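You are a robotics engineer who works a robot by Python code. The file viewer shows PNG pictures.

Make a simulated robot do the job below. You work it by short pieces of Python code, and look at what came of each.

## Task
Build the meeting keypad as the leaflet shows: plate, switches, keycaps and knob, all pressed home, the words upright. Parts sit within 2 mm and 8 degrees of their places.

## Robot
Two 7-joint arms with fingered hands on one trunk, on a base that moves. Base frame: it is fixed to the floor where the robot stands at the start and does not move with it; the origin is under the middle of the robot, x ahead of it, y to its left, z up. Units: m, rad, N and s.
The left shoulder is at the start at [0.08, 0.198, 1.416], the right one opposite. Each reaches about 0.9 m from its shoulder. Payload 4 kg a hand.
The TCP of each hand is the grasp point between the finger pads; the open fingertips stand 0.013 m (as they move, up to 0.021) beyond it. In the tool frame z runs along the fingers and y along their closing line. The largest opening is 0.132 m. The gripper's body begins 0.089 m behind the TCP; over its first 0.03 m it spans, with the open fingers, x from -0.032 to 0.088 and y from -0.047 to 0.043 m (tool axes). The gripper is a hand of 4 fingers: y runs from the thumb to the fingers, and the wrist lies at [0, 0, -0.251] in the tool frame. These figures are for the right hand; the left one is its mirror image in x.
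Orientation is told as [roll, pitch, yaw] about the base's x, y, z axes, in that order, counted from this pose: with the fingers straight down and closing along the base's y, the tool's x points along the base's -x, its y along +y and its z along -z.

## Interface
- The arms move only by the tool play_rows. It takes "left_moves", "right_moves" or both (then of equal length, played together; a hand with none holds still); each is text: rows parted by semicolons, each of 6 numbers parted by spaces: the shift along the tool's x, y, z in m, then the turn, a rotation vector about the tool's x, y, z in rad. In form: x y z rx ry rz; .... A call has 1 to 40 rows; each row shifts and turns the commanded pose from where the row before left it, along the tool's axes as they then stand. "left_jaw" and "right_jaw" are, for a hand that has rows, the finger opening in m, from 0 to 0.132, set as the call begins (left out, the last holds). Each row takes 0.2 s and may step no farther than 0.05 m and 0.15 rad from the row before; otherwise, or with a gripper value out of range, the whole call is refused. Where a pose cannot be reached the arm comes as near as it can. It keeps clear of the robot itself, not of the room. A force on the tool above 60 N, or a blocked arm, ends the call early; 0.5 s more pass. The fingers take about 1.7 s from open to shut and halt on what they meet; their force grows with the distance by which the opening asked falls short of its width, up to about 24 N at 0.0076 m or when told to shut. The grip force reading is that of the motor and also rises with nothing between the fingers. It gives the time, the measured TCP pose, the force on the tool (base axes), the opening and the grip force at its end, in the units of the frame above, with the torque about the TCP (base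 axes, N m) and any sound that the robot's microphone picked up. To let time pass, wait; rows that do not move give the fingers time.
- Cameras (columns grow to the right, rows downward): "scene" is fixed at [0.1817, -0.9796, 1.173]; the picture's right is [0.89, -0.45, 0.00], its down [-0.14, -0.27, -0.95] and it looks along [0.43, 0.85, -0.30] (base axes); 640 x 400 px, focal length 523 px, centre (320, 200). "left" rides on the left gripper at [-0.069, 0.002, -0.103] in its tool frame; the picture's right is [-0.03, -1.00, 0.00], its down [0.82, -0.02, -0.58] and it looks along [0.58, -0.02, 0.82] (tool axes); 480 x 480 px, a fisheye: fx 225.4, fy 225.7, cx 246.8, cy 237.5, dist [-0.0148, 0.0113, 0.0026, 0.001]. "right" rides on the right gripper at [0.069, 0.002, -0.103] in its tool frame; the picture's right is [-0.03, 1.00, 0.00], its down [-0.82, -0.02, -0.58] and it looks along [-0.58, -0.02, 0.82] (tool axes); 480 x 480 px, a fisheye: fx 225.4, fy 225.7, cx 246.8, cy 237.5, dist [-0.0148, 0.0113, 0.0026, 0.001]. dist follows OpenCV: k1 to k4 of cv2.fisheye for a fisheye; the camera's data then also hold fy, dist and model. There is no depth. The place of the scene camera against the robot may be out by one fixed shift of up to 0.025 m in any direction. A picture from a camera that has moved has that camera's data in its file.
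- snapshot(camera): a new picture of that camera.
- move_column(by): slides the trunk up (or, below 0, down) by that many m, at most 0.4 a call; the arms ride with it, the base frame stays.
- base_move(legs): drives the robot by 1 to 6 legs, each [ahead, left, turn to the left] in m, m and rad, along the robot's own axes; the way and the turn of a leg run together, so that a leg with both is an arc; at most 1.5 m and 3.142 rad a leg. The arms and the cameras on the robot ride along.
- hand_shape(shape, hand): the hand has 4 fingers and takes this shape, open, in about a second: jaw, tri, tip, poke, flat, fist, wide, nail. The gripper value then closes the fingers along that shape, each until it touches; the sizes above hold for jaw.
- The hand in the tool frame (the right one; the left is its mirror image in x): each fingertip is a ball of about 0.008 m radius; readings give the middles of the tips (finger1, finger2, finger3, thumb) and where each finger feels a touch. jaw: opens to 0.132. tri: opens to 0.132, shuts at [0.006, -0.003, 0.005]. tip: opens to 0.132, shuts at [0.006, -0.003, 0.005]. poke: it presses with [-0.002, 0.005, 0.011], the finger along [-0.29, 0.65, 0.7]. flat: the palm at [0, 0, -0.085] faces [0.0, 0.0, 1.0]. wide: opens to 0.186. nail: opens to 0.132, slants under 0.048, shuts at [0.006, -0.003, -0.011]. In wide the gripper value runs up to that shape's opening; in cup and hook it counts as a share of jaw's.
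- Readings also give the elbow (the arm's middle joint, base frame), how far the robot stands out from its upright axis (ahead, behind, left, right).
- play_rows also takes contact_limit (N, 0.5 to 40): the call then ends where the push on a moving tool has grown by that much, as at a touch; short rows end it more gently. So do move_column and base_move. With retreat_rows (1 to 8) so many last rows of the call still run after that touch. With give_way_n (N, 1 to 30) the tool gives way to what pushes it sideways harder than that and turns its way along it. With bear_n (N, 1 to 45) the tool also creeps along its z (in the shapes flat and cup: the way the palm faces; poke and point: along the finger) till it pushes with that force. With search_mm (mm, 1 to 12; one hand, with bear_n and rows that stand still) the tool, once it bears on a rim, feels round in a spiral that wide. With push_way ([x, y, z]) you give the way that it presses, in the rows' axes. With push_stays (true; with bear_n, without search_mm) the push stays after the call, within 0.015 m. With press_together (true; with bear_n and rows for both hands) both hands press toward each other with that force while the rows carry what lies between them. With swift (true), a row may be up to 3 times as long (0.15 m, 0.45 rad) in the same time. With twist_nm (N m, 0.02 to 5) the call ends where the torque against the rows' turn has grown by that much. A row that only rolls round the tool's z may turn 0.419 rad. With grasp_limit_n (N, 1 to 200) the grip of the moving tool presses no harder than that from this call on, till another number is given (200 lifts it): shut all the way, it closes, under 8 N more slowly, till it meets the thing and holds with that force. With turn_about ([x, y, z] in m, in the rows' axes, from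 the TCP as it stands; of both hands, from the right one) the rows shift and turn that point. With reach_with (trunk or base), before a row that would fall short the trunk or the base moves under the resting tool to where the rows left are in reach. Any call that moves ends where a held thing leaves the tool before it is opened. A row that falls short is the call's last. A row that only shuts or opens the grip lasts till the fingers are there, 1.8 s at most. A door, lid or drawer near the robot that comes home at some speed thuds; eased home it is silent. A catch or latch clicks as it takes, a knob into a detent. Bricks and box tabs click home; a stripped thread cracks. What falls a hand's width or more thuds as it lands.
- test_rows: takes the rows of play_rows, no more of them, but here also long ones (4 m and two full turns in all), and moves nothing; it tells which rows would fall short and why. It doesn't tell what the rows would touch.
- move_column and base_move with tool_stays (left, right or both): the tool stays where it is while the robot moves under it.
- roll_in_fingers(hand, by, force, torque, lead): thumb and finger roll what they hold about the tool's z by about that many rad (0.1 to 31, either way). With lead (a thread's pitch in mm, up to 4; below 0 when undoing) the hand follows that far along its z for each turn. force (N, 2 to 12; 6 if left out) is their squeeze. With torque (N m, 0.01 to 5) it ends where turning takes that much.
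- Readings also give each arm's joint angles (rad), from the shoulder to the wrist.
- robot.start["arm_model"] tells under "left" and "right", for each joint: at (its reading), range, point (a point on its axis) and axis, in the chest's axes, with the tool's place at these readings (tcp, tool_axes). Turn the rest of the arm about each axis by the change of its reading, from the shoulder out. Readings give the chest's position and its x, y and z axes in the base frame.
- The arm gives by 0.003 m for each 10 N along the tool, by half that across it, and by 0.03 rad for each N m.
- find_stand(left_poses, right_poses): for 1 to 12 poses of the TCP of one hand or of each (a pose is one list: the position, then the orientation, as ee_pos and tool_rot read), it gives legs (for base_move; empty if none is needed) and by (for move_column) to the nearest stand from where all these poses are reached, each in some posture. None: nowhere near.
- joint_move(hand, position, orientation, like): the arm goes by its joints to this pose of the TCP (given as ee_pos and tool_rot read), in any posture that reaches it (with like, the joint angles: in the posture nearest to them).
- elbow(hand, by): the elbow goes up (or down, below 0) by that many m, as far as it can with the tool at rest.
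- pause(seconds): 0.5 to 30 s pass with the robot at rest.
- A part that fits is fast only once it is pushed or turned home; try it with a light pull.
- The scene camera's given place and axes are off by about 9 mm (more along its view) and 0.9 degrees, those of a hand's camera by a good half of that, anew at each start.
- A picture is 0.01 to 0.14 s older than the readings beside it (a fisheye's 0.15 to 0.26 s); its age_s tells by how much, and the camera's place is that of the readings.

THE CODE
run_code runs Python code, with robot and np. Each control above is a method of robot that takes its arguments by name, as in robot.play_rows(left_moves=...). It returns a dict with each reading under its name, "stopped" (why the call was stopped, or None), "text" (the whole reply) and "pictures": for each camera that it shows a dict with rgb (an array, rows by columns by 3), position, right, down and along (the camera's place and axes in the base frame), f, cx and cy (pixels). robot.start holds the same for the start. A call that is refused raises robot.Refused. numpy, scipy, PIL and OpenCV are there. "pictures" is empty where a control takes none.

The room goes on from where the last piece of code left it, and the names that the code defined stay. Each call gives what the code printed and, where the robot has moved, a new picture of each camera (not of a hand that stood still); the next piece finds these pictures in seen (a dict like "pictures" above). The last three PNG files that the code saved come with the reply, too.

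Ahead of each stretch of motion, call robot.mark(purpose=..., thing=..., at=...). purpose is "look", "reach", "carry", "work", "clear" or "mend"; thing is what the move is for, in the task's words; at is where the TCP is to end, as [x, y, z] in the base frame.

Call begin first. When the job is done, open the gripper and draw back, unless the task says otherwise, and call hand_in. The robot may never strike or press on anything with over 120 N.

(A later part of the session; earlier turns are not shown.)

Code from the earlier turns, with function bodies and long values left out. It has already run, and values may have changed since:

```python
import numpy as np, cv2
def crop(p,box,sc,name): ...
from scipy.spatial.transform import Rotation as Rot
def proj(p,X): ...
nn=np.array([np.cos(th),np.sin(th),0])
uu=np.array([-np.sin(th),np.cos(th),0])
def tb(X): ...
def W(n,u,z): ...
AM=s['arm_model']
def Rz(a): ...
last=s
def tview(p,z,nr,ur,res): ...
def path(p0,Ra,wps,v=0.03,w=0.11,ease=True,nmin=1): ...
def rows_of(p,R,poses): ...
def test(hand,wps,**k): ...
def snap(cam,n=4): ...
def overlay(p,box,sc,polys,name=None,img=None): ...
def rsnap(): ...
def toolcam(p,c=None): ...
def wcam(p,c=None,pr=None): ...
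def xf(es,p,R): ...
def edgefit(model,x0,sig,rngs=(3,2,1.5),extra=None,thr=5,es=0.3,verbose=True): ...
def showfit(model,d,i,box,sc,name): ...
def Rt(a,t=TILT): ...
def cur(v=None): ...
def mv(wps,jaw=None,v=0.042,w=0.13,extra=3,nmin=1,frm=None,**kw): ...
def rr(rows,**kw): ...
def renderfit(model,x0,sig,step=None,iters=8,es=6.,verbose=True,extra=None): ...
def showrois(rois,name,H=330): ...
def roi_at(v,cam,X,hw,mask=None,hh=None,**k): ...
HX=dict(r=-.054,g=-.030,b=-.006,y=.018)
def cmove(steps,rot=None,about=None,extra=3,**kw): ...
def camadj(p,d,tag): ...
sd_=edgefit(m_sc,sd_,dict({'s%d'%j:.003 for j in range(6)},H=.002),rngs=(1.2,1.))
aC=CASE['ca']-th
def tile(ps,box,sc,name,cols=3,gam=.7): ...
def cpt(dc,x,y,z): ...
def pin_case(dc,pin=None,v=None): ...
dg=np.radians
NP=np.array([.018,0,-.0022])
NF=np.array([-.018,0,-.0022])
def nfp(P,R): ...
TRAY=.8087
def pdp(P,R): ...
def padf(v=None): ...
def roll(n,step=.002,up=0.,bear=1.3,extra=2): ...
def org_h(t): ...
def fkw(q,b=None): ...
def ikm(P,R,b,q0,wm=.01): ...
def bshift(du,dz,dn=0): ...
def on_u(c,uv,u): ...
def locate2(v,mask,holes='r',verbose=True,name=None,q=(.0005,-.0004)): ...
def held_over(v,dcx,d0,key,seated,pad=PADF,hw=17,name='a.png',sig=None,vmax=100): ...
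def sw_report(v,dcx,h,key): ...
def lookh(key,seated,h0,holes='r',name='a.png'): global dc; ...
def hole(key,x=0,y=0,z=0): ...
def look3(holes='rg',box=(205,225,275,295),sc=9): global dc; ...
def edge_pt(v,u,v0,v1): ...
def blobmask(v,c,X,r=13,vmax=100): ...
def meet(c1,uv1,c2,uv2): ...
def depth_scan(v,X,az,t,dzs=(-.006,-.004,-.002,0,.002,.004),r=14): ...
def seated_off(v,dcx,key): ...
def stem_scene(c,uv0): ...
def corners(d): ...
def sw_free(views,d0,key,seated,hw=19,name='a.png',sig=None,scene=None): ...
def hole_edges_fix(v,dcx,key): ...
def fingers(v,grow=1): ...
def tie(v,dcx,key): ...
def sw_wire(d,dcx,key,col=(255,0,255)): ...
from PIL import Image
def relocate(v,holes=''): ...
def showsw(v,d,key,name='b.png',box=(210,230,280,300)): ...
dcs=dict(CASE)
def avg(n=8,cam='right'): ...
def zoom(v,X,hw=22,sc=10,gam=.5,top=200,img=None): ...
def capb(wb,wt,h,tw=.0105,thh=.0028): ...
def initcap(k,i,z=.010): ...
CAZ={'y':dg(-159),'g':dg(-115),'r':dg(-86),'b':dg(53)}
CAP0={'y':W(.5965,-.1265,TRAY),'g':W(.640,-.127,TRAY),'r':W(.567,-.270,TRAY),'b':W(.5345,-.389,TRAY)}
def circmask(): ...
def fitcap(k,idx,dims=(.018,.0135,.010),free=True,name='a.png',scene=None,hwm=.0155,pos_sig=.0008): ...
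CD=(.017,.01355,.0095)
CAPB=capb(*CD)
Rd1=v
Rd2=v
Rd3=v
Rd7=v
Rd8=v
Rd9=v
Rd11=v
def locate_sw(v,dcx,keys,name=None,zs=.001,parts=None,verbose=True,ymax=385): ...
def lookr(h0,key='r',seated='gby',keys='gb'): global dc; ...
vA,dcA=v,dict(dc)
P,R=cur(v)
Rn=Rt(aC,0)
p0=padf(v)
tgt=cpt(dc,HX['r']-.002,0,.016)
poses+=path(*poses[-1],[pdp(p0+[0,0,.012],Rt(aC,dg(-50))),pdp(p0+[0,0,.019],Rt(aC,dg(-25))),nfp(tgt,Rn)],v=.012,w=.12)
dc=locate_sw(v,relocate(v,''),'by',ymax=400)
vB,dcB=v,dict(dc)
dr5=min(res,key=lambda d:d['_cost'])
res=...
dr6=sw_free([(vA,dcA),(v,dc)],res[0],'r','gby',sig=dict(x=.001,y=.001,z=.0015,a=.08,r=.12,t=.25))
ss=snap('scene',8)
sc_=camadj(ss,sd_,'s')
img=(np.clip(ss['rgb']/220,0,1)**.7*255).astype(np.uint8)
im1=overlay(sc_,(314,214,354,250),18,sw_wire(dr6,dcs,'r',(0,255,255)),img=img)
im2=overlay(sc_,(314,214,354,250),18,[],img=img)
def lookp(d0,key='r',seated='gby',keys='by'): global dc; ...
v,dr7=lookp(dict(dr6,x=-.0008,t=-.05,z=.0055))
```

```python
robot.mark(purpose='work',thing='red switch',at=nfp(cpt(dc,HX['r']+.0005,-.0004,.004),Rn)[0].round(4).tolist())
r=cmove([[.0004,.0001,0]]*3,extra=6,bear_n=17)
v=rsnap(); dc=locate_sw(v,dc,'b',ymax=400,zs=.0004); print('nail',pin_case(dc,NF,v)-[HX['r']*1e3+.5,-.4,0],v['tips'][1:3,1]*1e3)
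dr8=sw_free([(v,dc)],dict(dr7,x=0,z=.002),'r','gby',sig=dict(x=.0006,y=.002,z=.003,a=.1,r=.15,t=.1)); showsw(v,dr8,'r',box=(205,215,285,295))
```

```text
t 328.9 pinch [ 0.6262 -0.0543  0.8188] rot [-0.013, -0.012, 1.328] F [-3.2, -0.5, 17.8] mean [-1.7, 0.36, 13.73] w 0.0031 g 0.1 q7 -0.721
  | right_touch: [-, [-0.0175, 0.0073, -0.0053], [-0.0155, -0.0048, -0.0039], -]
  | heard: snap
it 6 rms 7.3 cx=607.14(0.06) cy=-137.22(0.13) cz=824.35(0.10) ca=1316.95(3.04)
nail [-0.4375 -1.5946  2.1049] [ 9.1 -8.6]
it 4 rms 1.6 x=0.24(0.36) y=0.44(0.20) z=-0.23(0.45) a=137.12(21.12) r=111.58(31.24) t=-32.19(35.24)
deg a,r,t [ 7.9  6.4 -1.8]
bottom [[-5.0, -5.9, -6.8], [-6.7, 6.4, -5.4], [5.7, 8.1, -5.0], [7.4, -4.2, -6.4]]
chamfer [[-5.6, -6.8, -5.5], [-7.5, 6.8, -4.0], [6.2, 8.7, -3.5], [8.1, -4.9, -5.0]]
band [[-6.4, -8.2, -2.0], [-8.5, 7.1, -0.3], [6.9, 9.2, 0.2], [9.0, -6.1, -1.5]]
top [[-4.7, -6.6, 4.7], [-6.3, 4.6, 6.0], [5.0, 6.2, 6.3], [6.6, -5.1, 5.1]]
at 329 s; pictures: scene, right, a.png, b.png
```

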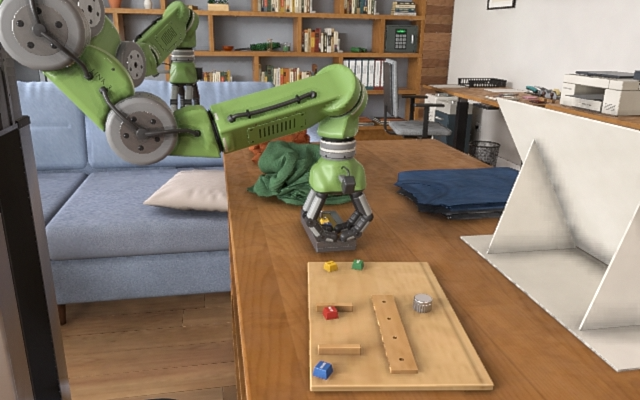

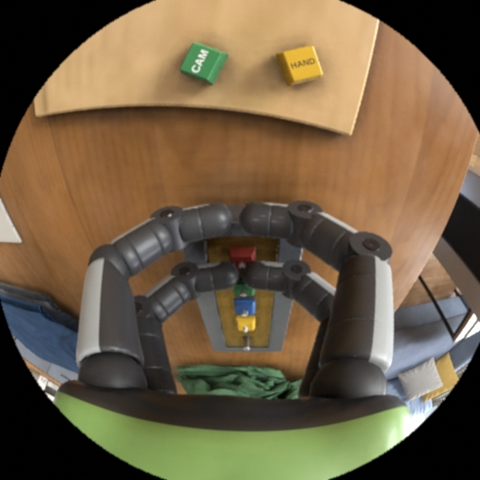

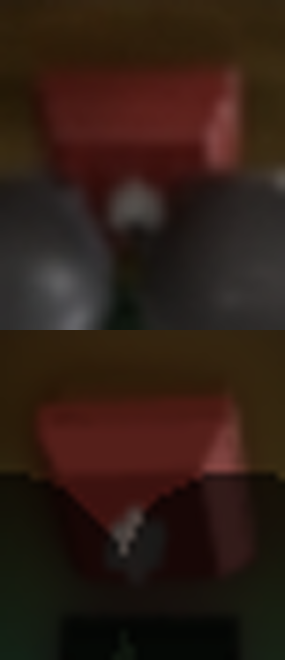

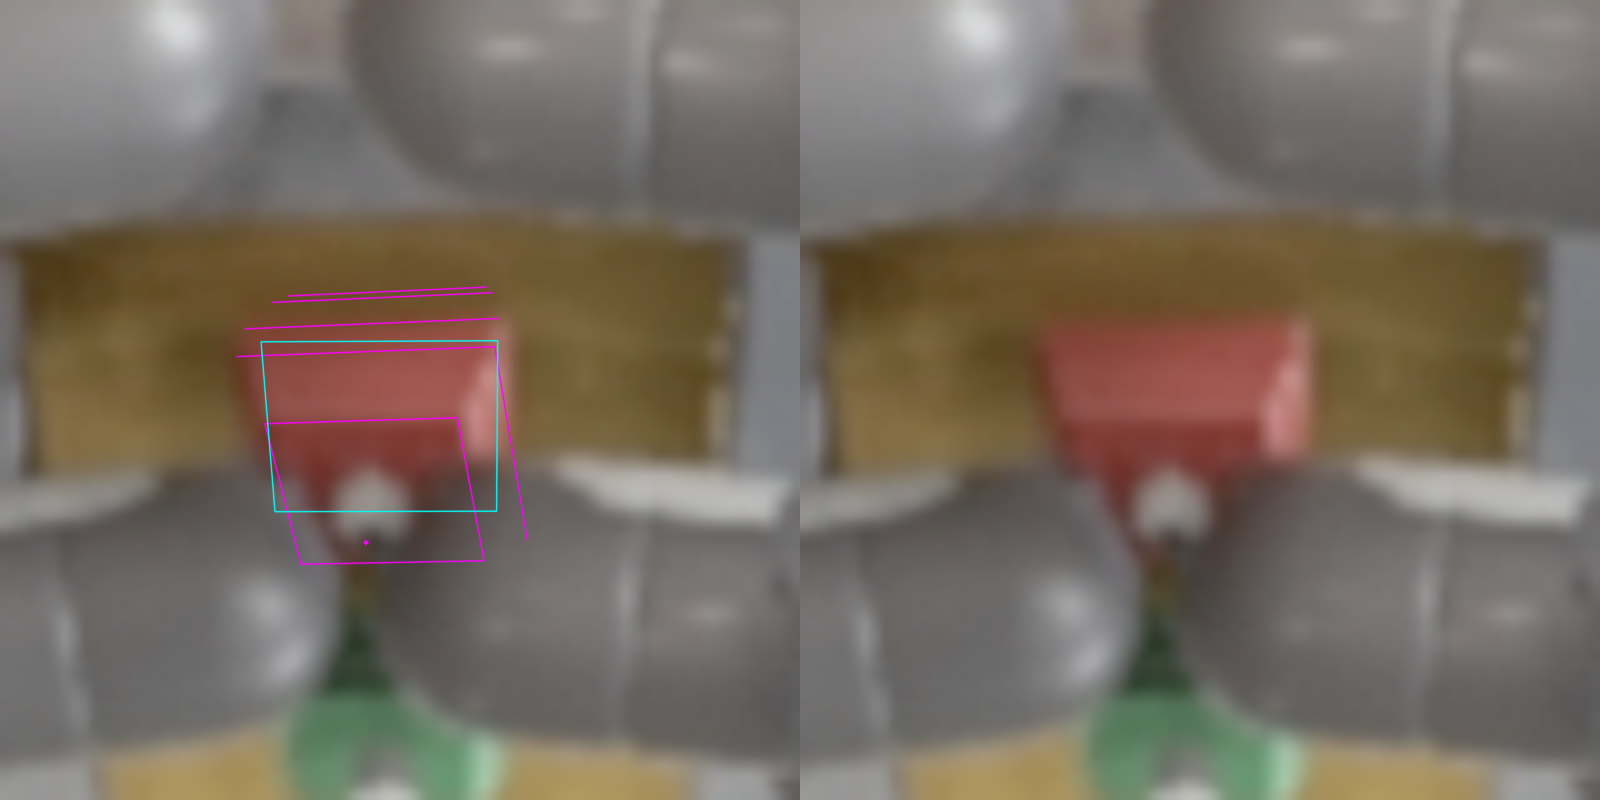

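```python
print(np.array(AM['right']['range']).round(2), last['right_joint angles'])
fb=fitcap('b',[Rd1,Rd2,Rd3],CD,False,name='a.png'); fr=fitcap('r',[Rd7,Rd8,Rd9,Rd11],CD,False,name='c.png')
CAP0['r']=np.array([fr['x'],fr['y'],TRAY]); CAP0['b']=np.array([fb['x'],fb['y'],TRAY]); CAZ['r']=fr['a']; CAZ['b']=fb['a']
def plan_view(x,k,a,z=0.,pair='far',tips=.018,hw=.05):
    c=wcam(x,None,cur(x)); n0,u0,_=tb(CAP0[k]); res=.00016; im=tview(c,TRAY+z,(n0-hw,n0+hw),(u0-hw,u0+hw),res).copy()
    def px(X): t=tb(X); return (int((u0+hw-t[1])/res),int((n0+hw-t[0])/res))
    Rk=Rt(a,0); P=CAP0[k]-Rk@(NF if pair=='far' else NP)
    for sx in (-.018,.018):
        for sy in (-1,1):
            cv2.line(im,px(P+Rk@[sx-.005,sy*(tips-.0046),0]),px(P+Rk@[sx+.005,sy*(tips-.0046),0]),(255,0,255),2)
            cv2.circle(im,px(P+Rk@[sx,sy*tips,0]),int(.008/res),(0,255,255),1); cv2.circle(im,px(P+Rk@[sx,sy*(tips+.021),0]),int(.008/res),(0,255,0),1)
    return im[:620,:620]
ims=[plan_view(Rd2,'b',CAZ['b']),plan_view(Rd8,'r',CAZ['r'],z=.008),plan_view(vB,'y',CAZ['y'],pair='near'),plan_view(vB,'g',CAZ['g'])]
Image.fromarray(np.vstack([np.hstack(ims[:2]),np.hstack(ims[2:])])).save('b.png')
```

```text
[[-1.87  1.87]
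 [-1.15  2.16]
 [-0.45  1.66]
 [ 0.03  2.57]
 [-2.86  2.86]
 [-2.86  2.86]
 [-3.    3.  ]] [-0.122, 0.003, 0.466, 1.353, 2.328, 2.276, -0.721]
it 3 rms 8.0 x=407.45(0.46) y=-521.57(0.46) a=924.15(1.60) x0=0.32(0.46) y0=-0.32(0.46) x1=-0.52(0.46) y1=0.47(0.46) x2=0.22(0.46) y2=-0.13(0.46)
b [ 0.5354 -0.3891  0.8087] 52.9
it 7 rms 7.3 x=471.66(0.40) y=-414.66(0.40) a=-1442.71(1.57) x0=0.54(0.40) y0=-0.09(0.40) x1=-0.22(0.40) y1=0.47(0.40) x2=-0.57(0.40) y2=0.31(0.40) x3=0.31(0.40) y3=-0.65(0.40)
r [ 0.5677 -0.2686  0.8087] -82.7
at 329 s; pictures: a.png, c.png, b.png
```

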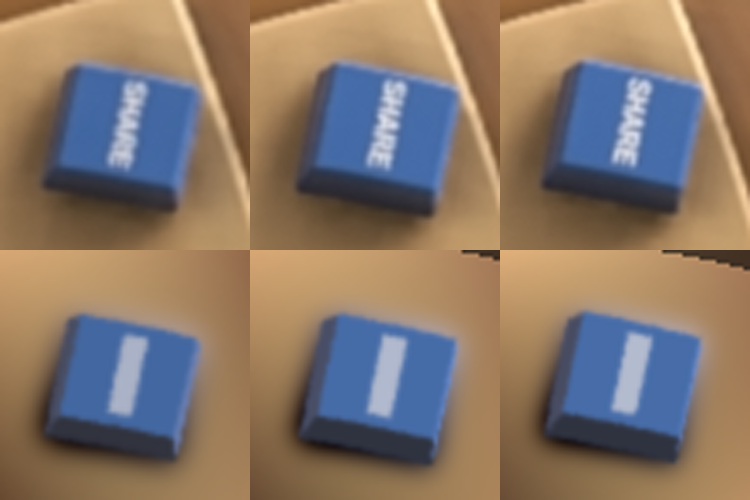

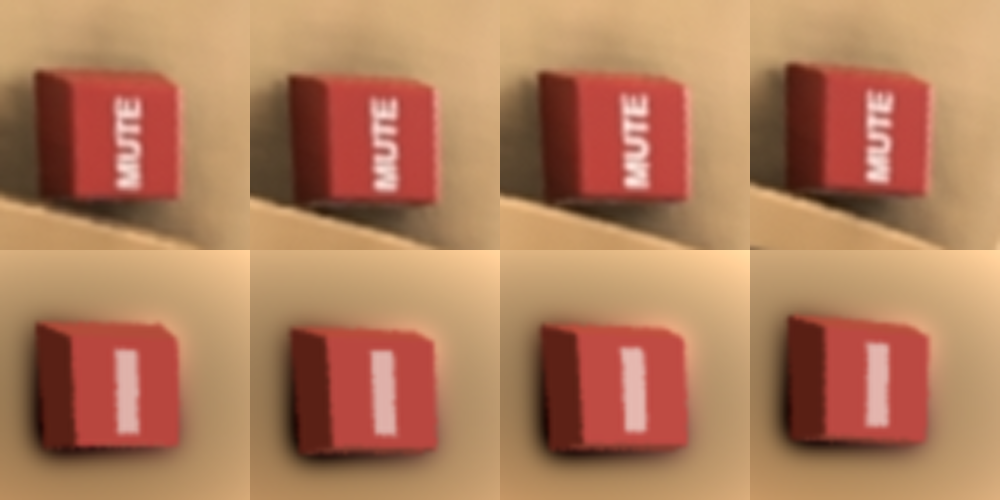

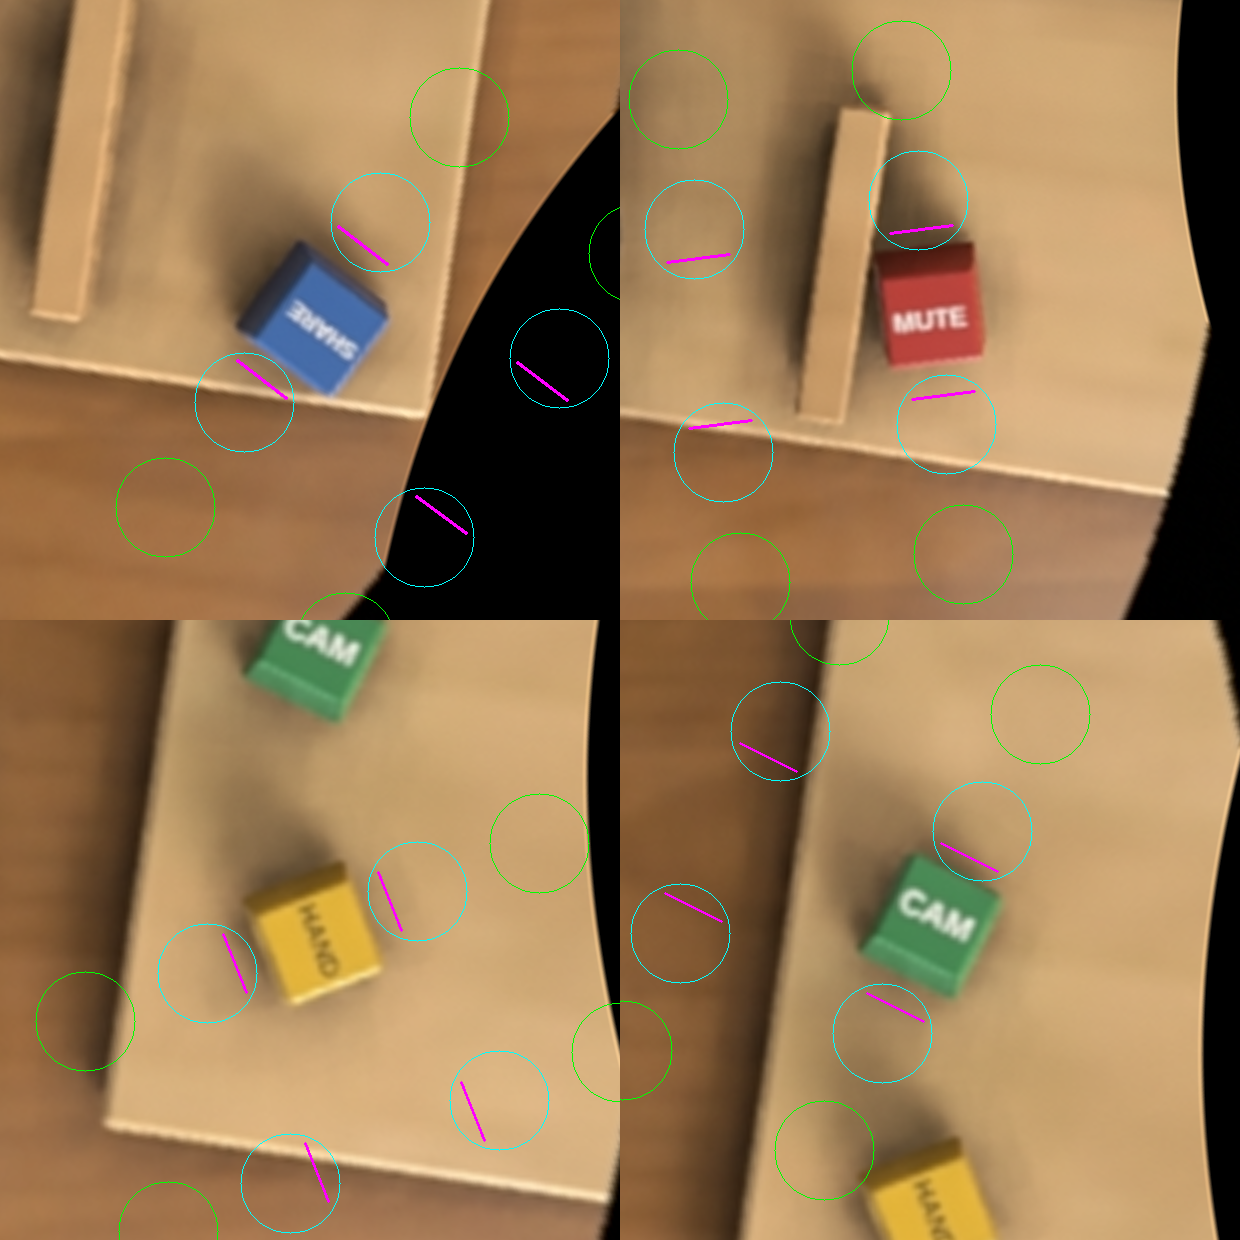

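```python
Rb_=Rt(CAZ['b'],0); P,R=cur()
wps=[(P+[0,0,.022],Rn),nfp(W(.59,-.18,.862),Rt(dg(76),0)),nfp(CAP0['b']+[0,0,.021],Rb_)]
test('right',wps)
robot.mark(purpose='reach',thing='blue keycap',at=nfp(CAP0['b'],Rb_)[0].round(4).tolist())
r=mv(wps,jaw=.019,v=.04,extra=3,frm=(P-[0,0,.008],Rn))
def heading(v=None):
    R=cur(v)[1]; return np.arctan2(-R[:,0]@uu,-R[:,0]@nn)
def lookcap(k,pin=None,name='a.png'):
    v=rsnap(); d=fitcap(k,[v],CD,False,name=name); P,R=cur(v); X=np.array([d['x'],d['y'],TRAY]); e=R.T@(X-P)-(NF if pin is None else pin)
    da=(d['a']-heading(v)+np.pi/2)%np.pi-np.pi/2
    print('cap from nails, tool axes mm',e*1e3,'turn %.1f'%np.degrees(da),'tips',v['tips'][:,1]*1e3); CAP0[k]=X; CAZ[k]=d['a']; return v,e,da
v,e,da=lookcap('b')
```

```text
16 every row is in reach
right fingertips at the last pose, as now bent (base frame): [[0.371, -0.534, 0.833], [0.4, -0.513, 0.833], [0.411, -0.528, 0.833], [0.383, -0.55, 0.832]]
t 332.8 pinch [ 0.5144 -0.4196  0.8184] rot [-0.006, -0.004, 0.652] F [-0.3, 0.4, -0.7] mean [-0.03, -0.03, 0.03] w 0.0192 g 0.0 q7 -0.948
it 5 rms 4.5 x=408.20(0.04) y=-520.90(0.04) a=921.20(4.30)
b [ 0.536  -0.3882  0.8087] 52.8
cap from nails, tool axes mm [-2.0444  1.5237 17.0856] turn -0.6 tips [ 16.9  17.1 -18.2 -18.5]
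at 333 s; pictures: scene, right, a.png
```

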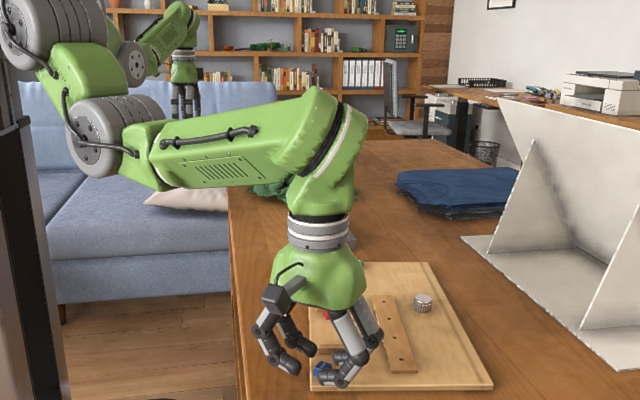

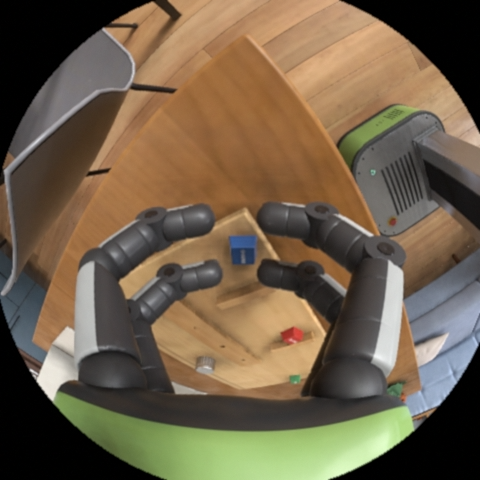

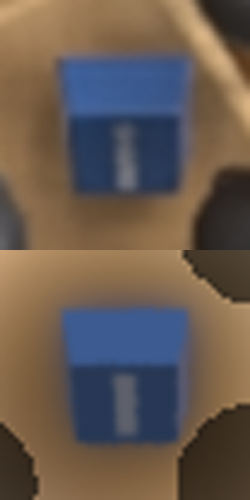

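```python
r=rr([[e[0]*.5,e[1]*.5,.003,0,0,-da/2],[e[0]*.5,e[1]*.5,.003,0,0,-da/2],[0,0,.004],[0,0,.003],[0,0,.001]]+[[0,0,0]]*3)
v,e,da=lookcap('b'); crop(v,(190,215,300,310),9,'b.png')
```

```text
t 334.5 pinch [ 0.5126 -0.4161  0.8051] rot [-0.006, -0.005, 0.64] F [0.0, -0.1, -0.2] mean [-0.15, -0.24, 0.07] w 0.0192 g 0.0 q7 -0.904
it 3 rms 5.3 x=408.65(0.04) y=-521.15(0.03) a=943.43(5.28)
b [ 0.5365 -0.3883  0.8087] 54.1
cap from nails, tool axes mm [-0.5706 -2.1855  3.7472] turn 1.4 tips [ 16.9  17.1 -18.2 -18.5]
at 335 s; pictures: scene, right, a.png, b.png
```

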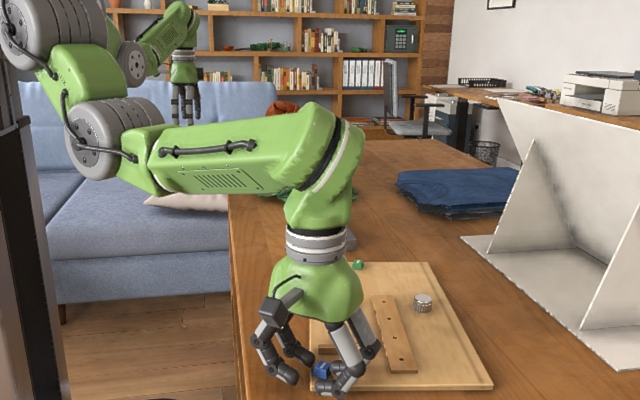

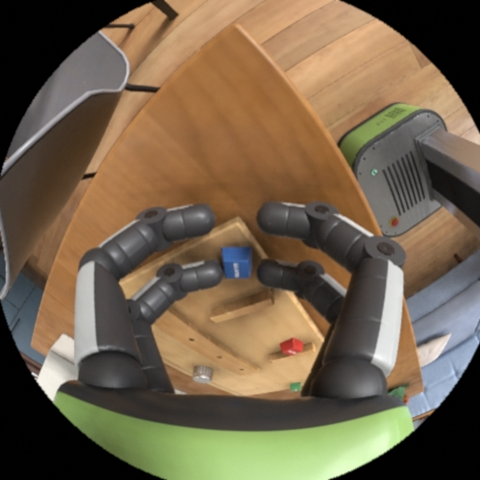

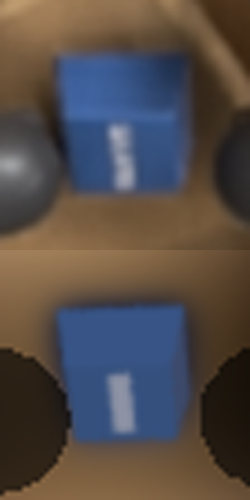

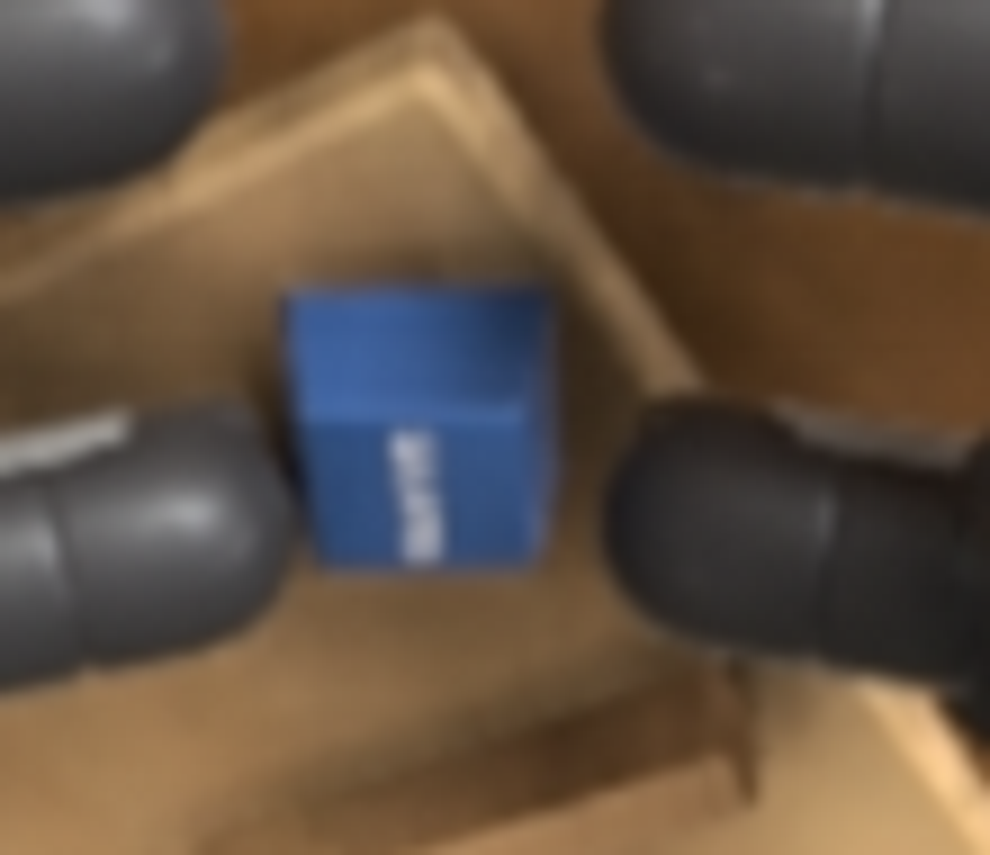

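```python
r=rr([[-.0002,-.0008,.0005,0,0,-.01],[-.0002,-.0008,.0007,0,0,-.01]]+[[0,0,.001]]*4+[[0,0,0]]*2,contact_limit=2.2)
v,e,da=lookcap('b'); crop(v,(190,215,300,310),9,'b.png')
```

```text
t 336.3 pinch [ 0.5158 -0.416   0.8003] rot [-0.004, -0.003, 0.655] F [-0.1, -0.5, -0.4] mean [-0.27, 0.29, 0.53] w 0.0192 g 0.1 q7 -0.899
it 5 rms 5.0 x=408.13(0.03) y=-521.20(0.03) a=932.94(4.16)
b [ 0.536  -0.3885  0.8087] 53.5
cap from nails, tool axes mm [ 1.8968  0.0866 -1.0874] turn -0.1 tips [ 16.9  17.1 -18.2 -18.5]
at 336 s; pictures: scene, right, a.png, b.png
```

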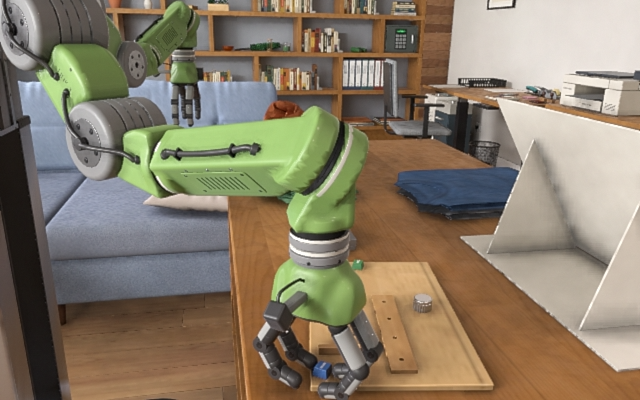

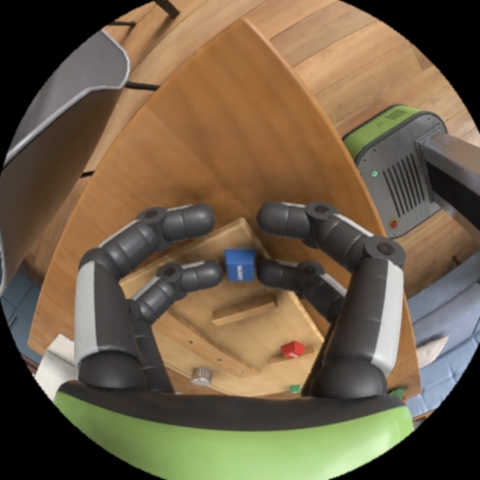

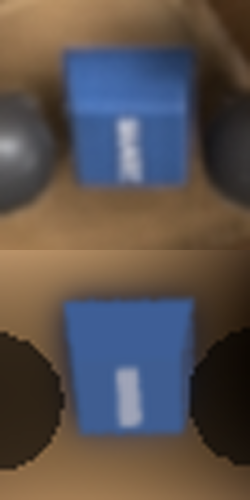

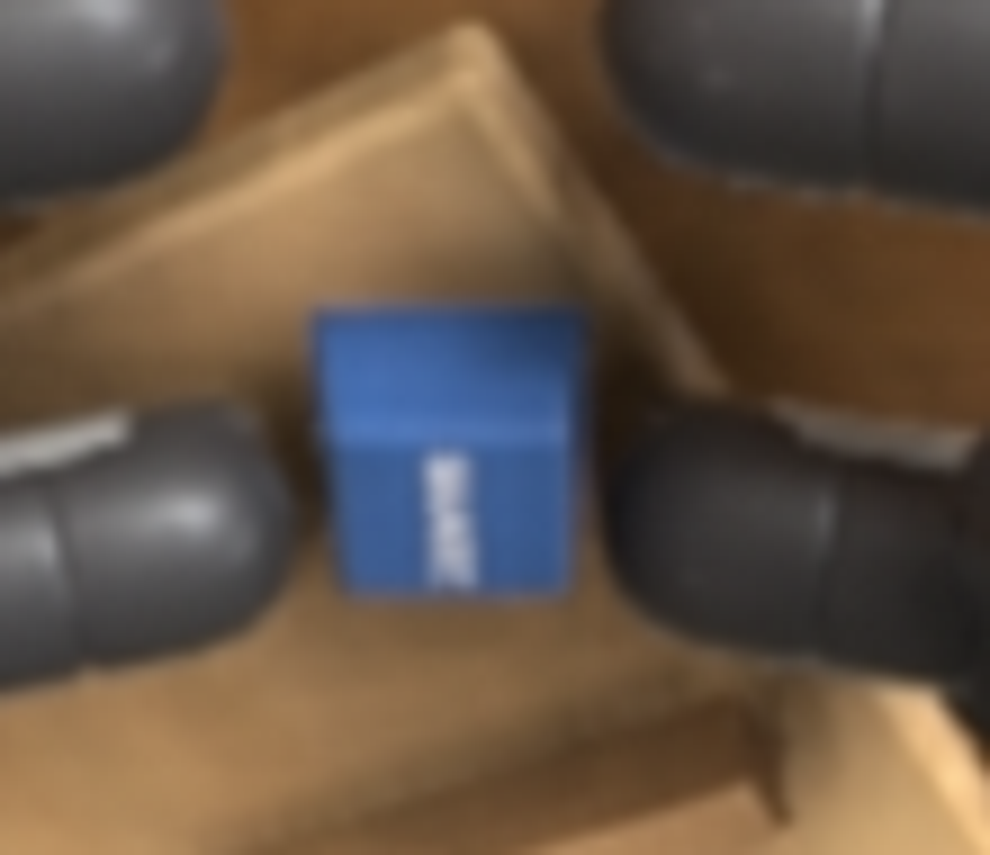

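```python
def cap_in_hand(v,d0=None,pin=NF,sig=None,name='a.png',flip=0.,hw=21,bg=(),grow=1):
    """cap pose in the tool frame: base centre offset from the nail point (tool axes); a,r,t in the upright hand frame"""
    c=toolcam(v); Lr=np.diag([-1.,1,-1]); d0=d0 or dict(x=0,y=0,z=0,a=0,r=0,t=0)
    def pose_(d): return pin+np.array([d['x'],d['y'],d['z']]),Lr@Rot.from_rotvec([d['r'],d['t'],0]).as_matrix()@Rz(d['a'])
    X,Rr=pose_(d0); roi=roi_at(v,c,X+Rr@[0,0,.004],hw,fingers(v,grow),blur=.62,hh=hw)
    d=renderfit(lambda d:[(roi,c,[(CAPB,*pose_(d))]+list(bg))],{k:d0[k] for k in 'xyzart'},sig or dict(x=.002,y=.002,z=.002,a=.06,r=.01,t=.01),iters=12,step=dict(r=.01,t=.01))
    showrois([roi],name); d['X'],d['R']=pose_(d); print('  deg a,r,t',np.degrees([d['a'],d['r'],d['t']]).round(1)); return d
hb0=cap_in_hand(v,dict(x=.0009,y=0,z=0,a=0,r=0,t=0))
hb0=cap_in_hand(v,dict(x=.0019,y=0,z=-.001,a=0,r=0,t=0))
hb0=cap_in_hand(v,dict(x=0,y=0,z=.001,a=0,r=0,t=0))
```

```text
it 5 rms 4.7 x=0.28(0.17) y=-0.07(0.05) z=0.45(0.17) a=-6.71(5.76) r=-4.05(5.27) t=-1.68(7.07)
  deg a,r,t [-0.4 -0.2 -0.1]
it 2 rms 4.7 x=1.31(0.20) y=0.02(0.06) z=-0.50(0.21) a=-8.67(5.45) r=-3.07(5.29) t=1.04(6.29)
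  deg a,r,t [-0.5 -0.2  0.1]
it 2 rms 4.7 x=-0.35(0.21) y=-0.12(0.05) z=1.00(0.20) a=-14.72(5.47) r=-3.72(5.36) t=-9.84(6.90)
  deg a,r,t [-0.8 -0.2 -0.6]
at 336 s; pictures: a.png
```

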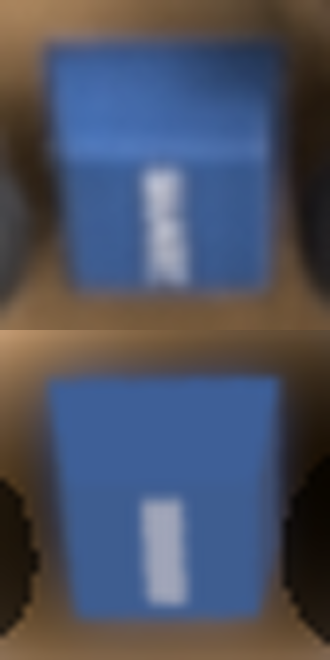

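```python
r=rr([[0,0,0]]*3,bear_n=2)
v0=rsnap(); hb0=cap_in_hand(v0,dict(x=.0005,y=0,z=0,a=0,r=0,t=0),sig=dict(x=.002,y=.002,a=.06),name='c.png')
r=rr([[0,0,0]]*7,bear_n=2,right_jaw=0.,grasp_limit_n=5)
v=rsnap(); print(v['tips']*1e3); hb1=cap_in_hand(v,hb0,sig=dict(x=.002,y=.002,a=.06,r=.04,t=.04))
tile([v0,v],(200,230,285,300),9,'b.png',cols=2)
```

```text
t 337.4 pinch [ 0.5155 -0.416   0.7998] rot [-0.004, -0.005, 0.655] F [1.1, -0.2, 1.7] mean [0.24, 0.07, 1.67] w 0.0191 g 0.0 q7 -0.899
  | right_touch: [-, [-0.0181, 0.0176, -0.0037], [-0.0165, -0.0151, -0.0027], -]
it 2 rms 4.2 x=0.15(0.05) y=-0.28(0.04) a=-20.96(5.25)
  deg a,r,t [-1.2  0.   0. ]
t 343.8 pinch [ 0.5143 -0.4152  0.7997] rot [-0.004, -0.005, 0.655] F [0.3, -0.6, 1.8] mean [-0.06, 0.23, 1.68] w 0.0043 g 4.8 q7 -0.901
  | right_touch: [-, [-0.0179, 0.0093, -0.0059], [-0.0191, -0.0093, -0.005], -]
[[ 17.2   6.  -11.5]
 [-17.7  14.8 -11.9]
 [-17.5 -14.3 -11.1]
 [ 17.8  -6.7 -11.4]]
it 3 rms 4.0 x=-1.10(0.08) y=-0.13(0.07) a=-7.82(8.28) r=10.54(8.37) t=-118.11(9.29)
  deg a,r,t [-0.4  0.6 -6.8]
at 344 s; pictures: scene, right, c.png, a.png, b.png
```

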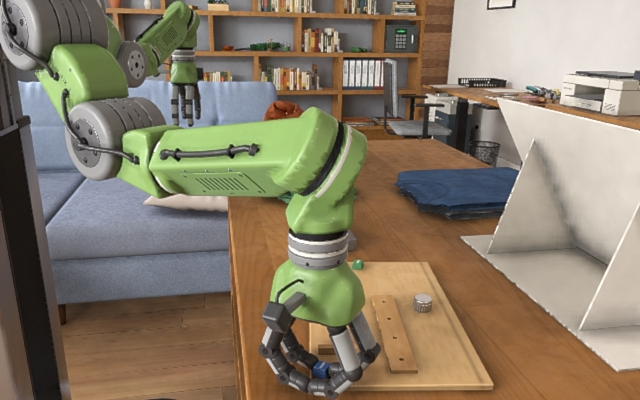

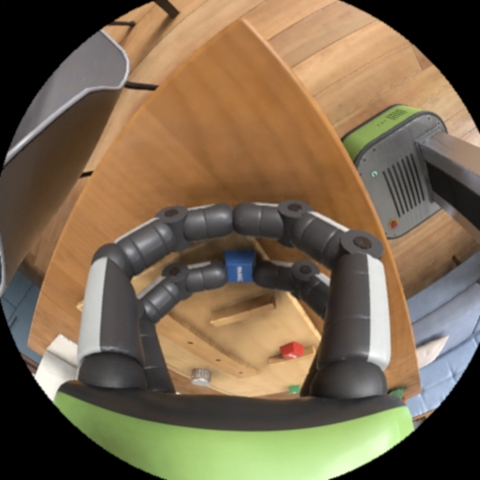

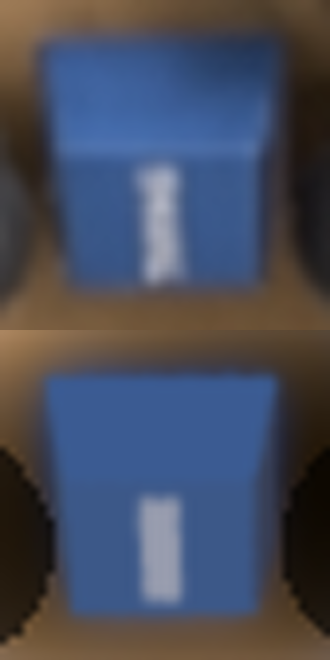

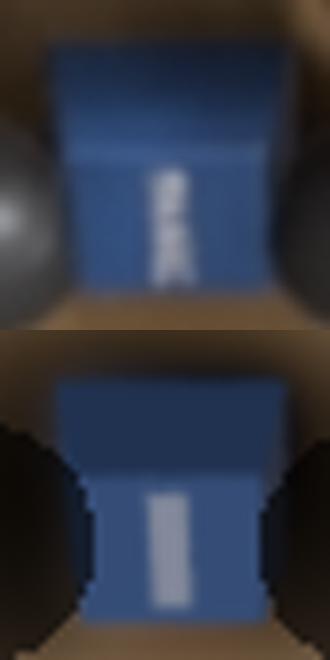

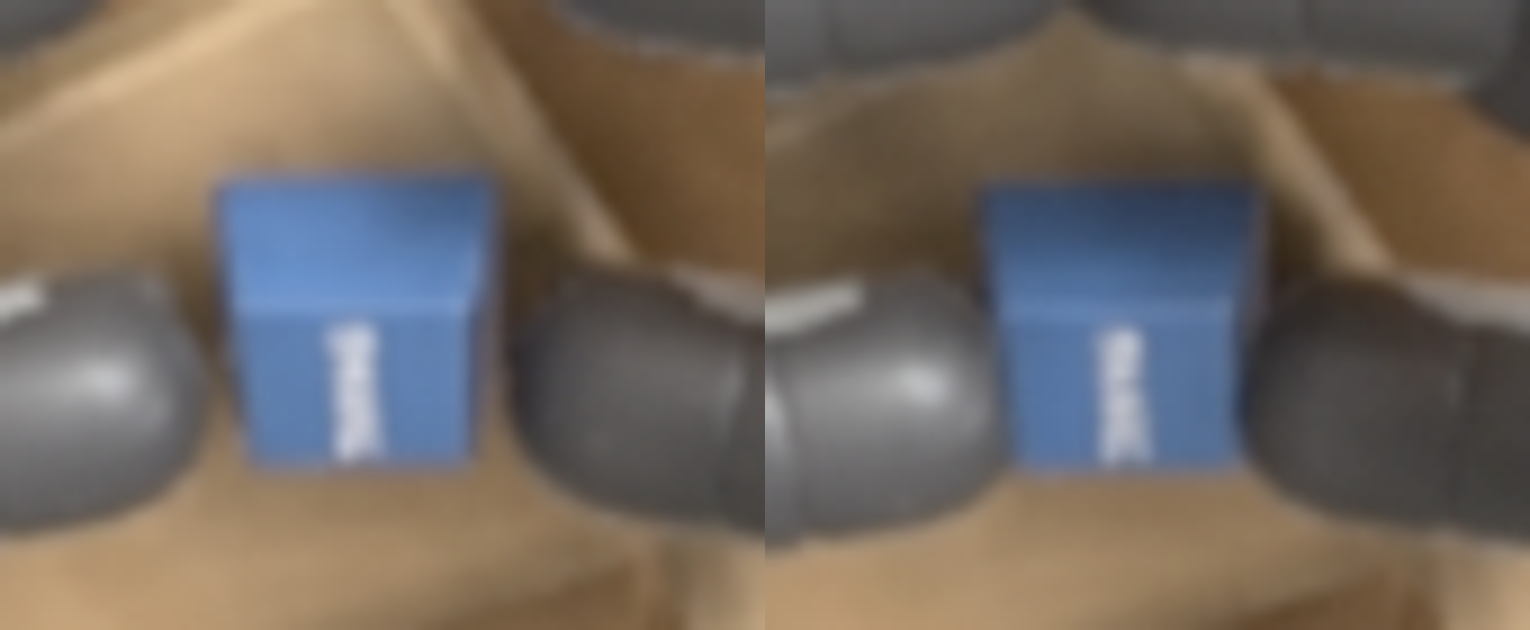

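```python
def cap_es(wb=CD[0],wt=CD[1],h=CD[2]):
    def seg(a,b,n=7,m=.15): t=np.linspace(m,1-m,n)[:,None]; a,b=np.array(a,float),np.array(b,float); return (a+(b-a)*t,np.tile((b-a)/np.linalg.norm(b-a),(n,1)))
    B,T=wb/2,wt/2
    return dict(base=seg([-B,-B,0],[-B,B,0],9),topn=seg([-T,-T,h],[-T,T,h]),topf=seg([T,-T,h],[T,T,h]),tl=seg([-T,-T,h],[T,-T,h],6),tr=seg([-T,T,h],[T,T,h],6),sl=seg([-B,-B,0],[-T,-T,h],5),sr=seg([-B,B,0],[-T,T,h],5))
def cap_edge(v,d0,pin=NF,sig=None,name='a.png',use=('base','topn','topf','tl','tr','sl','sr')):
    c=toolcam(v); Lr=np.diag([-1.,1,-1]); E=cap_es(); es=[E[k] for k in use]
    def pose_(d): return pin+np.array([d['x'],d['y'],d['z']]),Lr@Rot.from_rotvec([d['r'],d['t'],0]).as_matrix()@Rz(d['a'])
    def model(d): return [(c,xf(es,*pose_(d)))]
    d=edgefit(model,{k:d0[k] for k in 'xyzart'},sig or dict(x=.002,y=.002,a=.06),rngs=(2,1.5,1.2),thr=2)
    d['X'],d['R']=pose_(d)
    if name:
        uv=proj(c,d['X']+d['R']@[0,0,.004]).astype(int); showfit(model,d,0,(uv[0]-25,uv[1]-25,uv[0]+25,uv[1]+25),12,name)
    return d
e0=cap_edge(v0,dict(x=.0002,y=-.0002,z=0,a=0,r=0,t=0),name=None); e1=cap_edge(v,e0,name=None); vb1=v
P,R=cur(v); Rn=Rt(aC,0)
robot.mark(purpose='carry',thing='blue keycap',at=nfp(cpt(dc,HX['b']+.0005,-.0004,.007),Rn)[0].round(4).tolist())
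r=rr([[0,0,-.003],[0,0,-.006],[0,0,-.006],[0,0,-.003]]+[[0,0,0]]*2)
v=rsnap(); print(v['tips'][1:3]*1e3); e2=cap_edge(v,e1,sig=dict(y=.002,z=.002,a=.06,r=.03,t=.03))
tile([vb1,v],(200,230,285,300),9,'b.png',cols=2)
```

```text
n 30 of 45 rms px 0.30 x=-0.11(0.08) y=-0.31(0.07) a=3.23(10.53)
n 40 of 45 rms px 0.34 x=0.65(0.06) y=-0.12(0.07) a=1.18(10.87)
t 345.1 pinch [ 0.5144 -0.4165  0.8174] rot [-0.004, -0.003, 0.655] F [0.2, -0.7, -0.2] mean [-0.26, -0.41, 0.09] w 0.0042 g 5.4 q7 -0.946
  | right_touch: [-, [-0.0189, 0.0089, -0.0074], [-0.0193, -0.0077, -0.0067], -]
[[-17.7  14.8 -11.9]
 [-17.5 -14.3 -11.1]]
n 38 of 45 rms px 0.28 y=-0.35(0.17) z=-0.71(0.13) a=1.42(14.45) r=-28.49(18.72) t=-66.11(11.59)
at 345 s; pictures: scene, right, a.png, b.png
```

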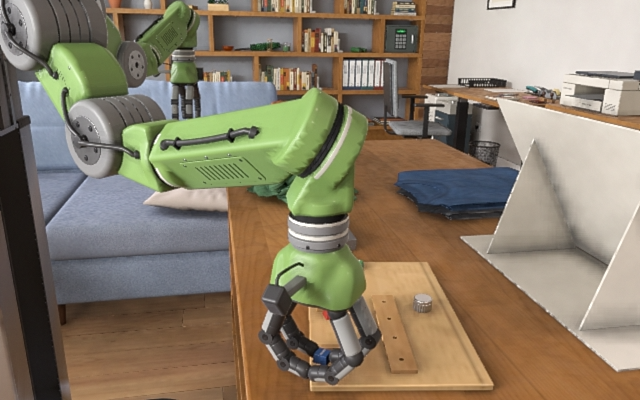

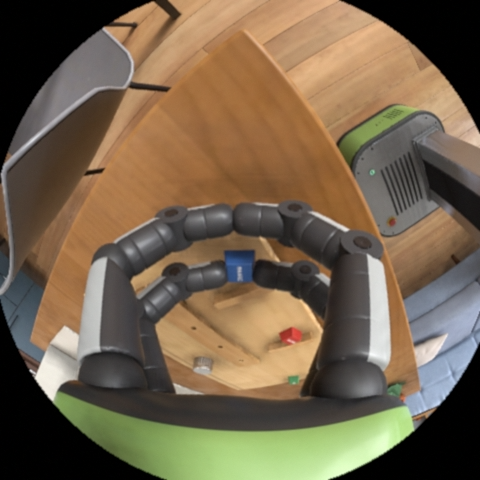

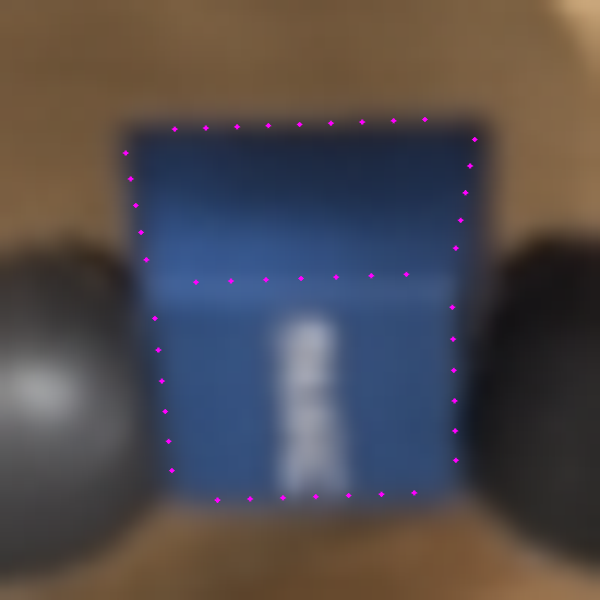

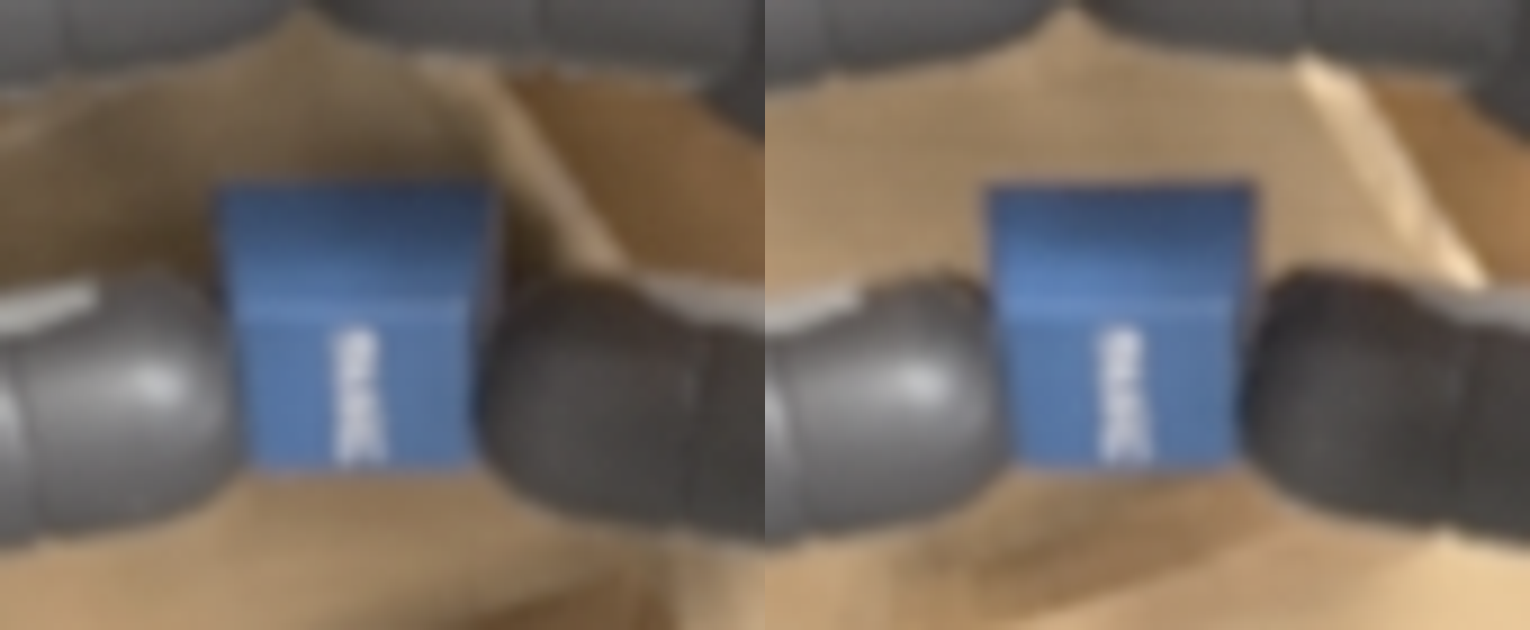

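```python
tgt=cpt(dc,HX['b']+.0005,-.0004,.0155)
wps=[nfp(W(.56,-.30,.850),Rt(dg(63),0)),nfp(W(.615,-.03,.853),Rt(dg(89),0)),nfp(tgt,Rn)]
r=mv(wps,v=.042,extra=3)
def track(v,ref,box=(228,256,252,286)):
    a=ref['rgb'][box[1]:box[3],box[0]:box[2]].astype(np.float32).mean(-1); b=v['rgb'][box[1]-4:box[3]+4,box[0]-4:box[2]+4].astype(np.float32).mean(-1)
    wm=np.array([[1,0,4],[0,1,4]],np.float32); cc,wm=cv2.findTransformECC(a,b,wm,cv2.MOTION_TRANSLATION,(3,100,1e-5),None,1); return wm[:,2]-4,cc
v=rsnap(); vb2=v; print('shift px',track(v,vb1,(232,262,248,281)))
dc=relocate(v,''); print(pin_case(dc,NF,v))
d2=locate_sw(v,dc,'g',name='a.png',zs=.0003,ymax=400); print(pin_case(d2,NF,v))
crop(v,(180,170,310,340),6,'b.png')
```

```text
t 348.6 pinch [ 0.6227 -0.0056  0.8323] rot [-0.001, -0.004, 1.325] F [-0.3, 0.3, 1.0] mean [0.19, -0.11, 0.08] w 0.0042 g 4.7 q7 -0.649
  | right_touch: [-, [-0.0175, 0.0088, -0.0069], [-0.0183, -0.0078, -0.0072], -]
shift px (array([-0.0394,  0.3019], dtype=float32), 0.9703628166105035)
n 35 of 37 rms px 0.19 cx=607.13(0.07) cy=-138.00(0.07) cz=823.63(0.17) ca=1323.07(1.14) cr=-0.33(2.99) cp=-2.50(2.35) qx=0.50(0.20) qy=-0.40(0.20)
[-4.3263  0.3285 16.0461]
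it 2 rms 1.6 cx=606.63(0.28) cy=-137.98(0.27) cz=823.61(0.27) ca=1322.59(3.88)
[-4.2632 -0.1637 16.0512]
at 349 s; pictures: scene, right, a.png, b.png
```

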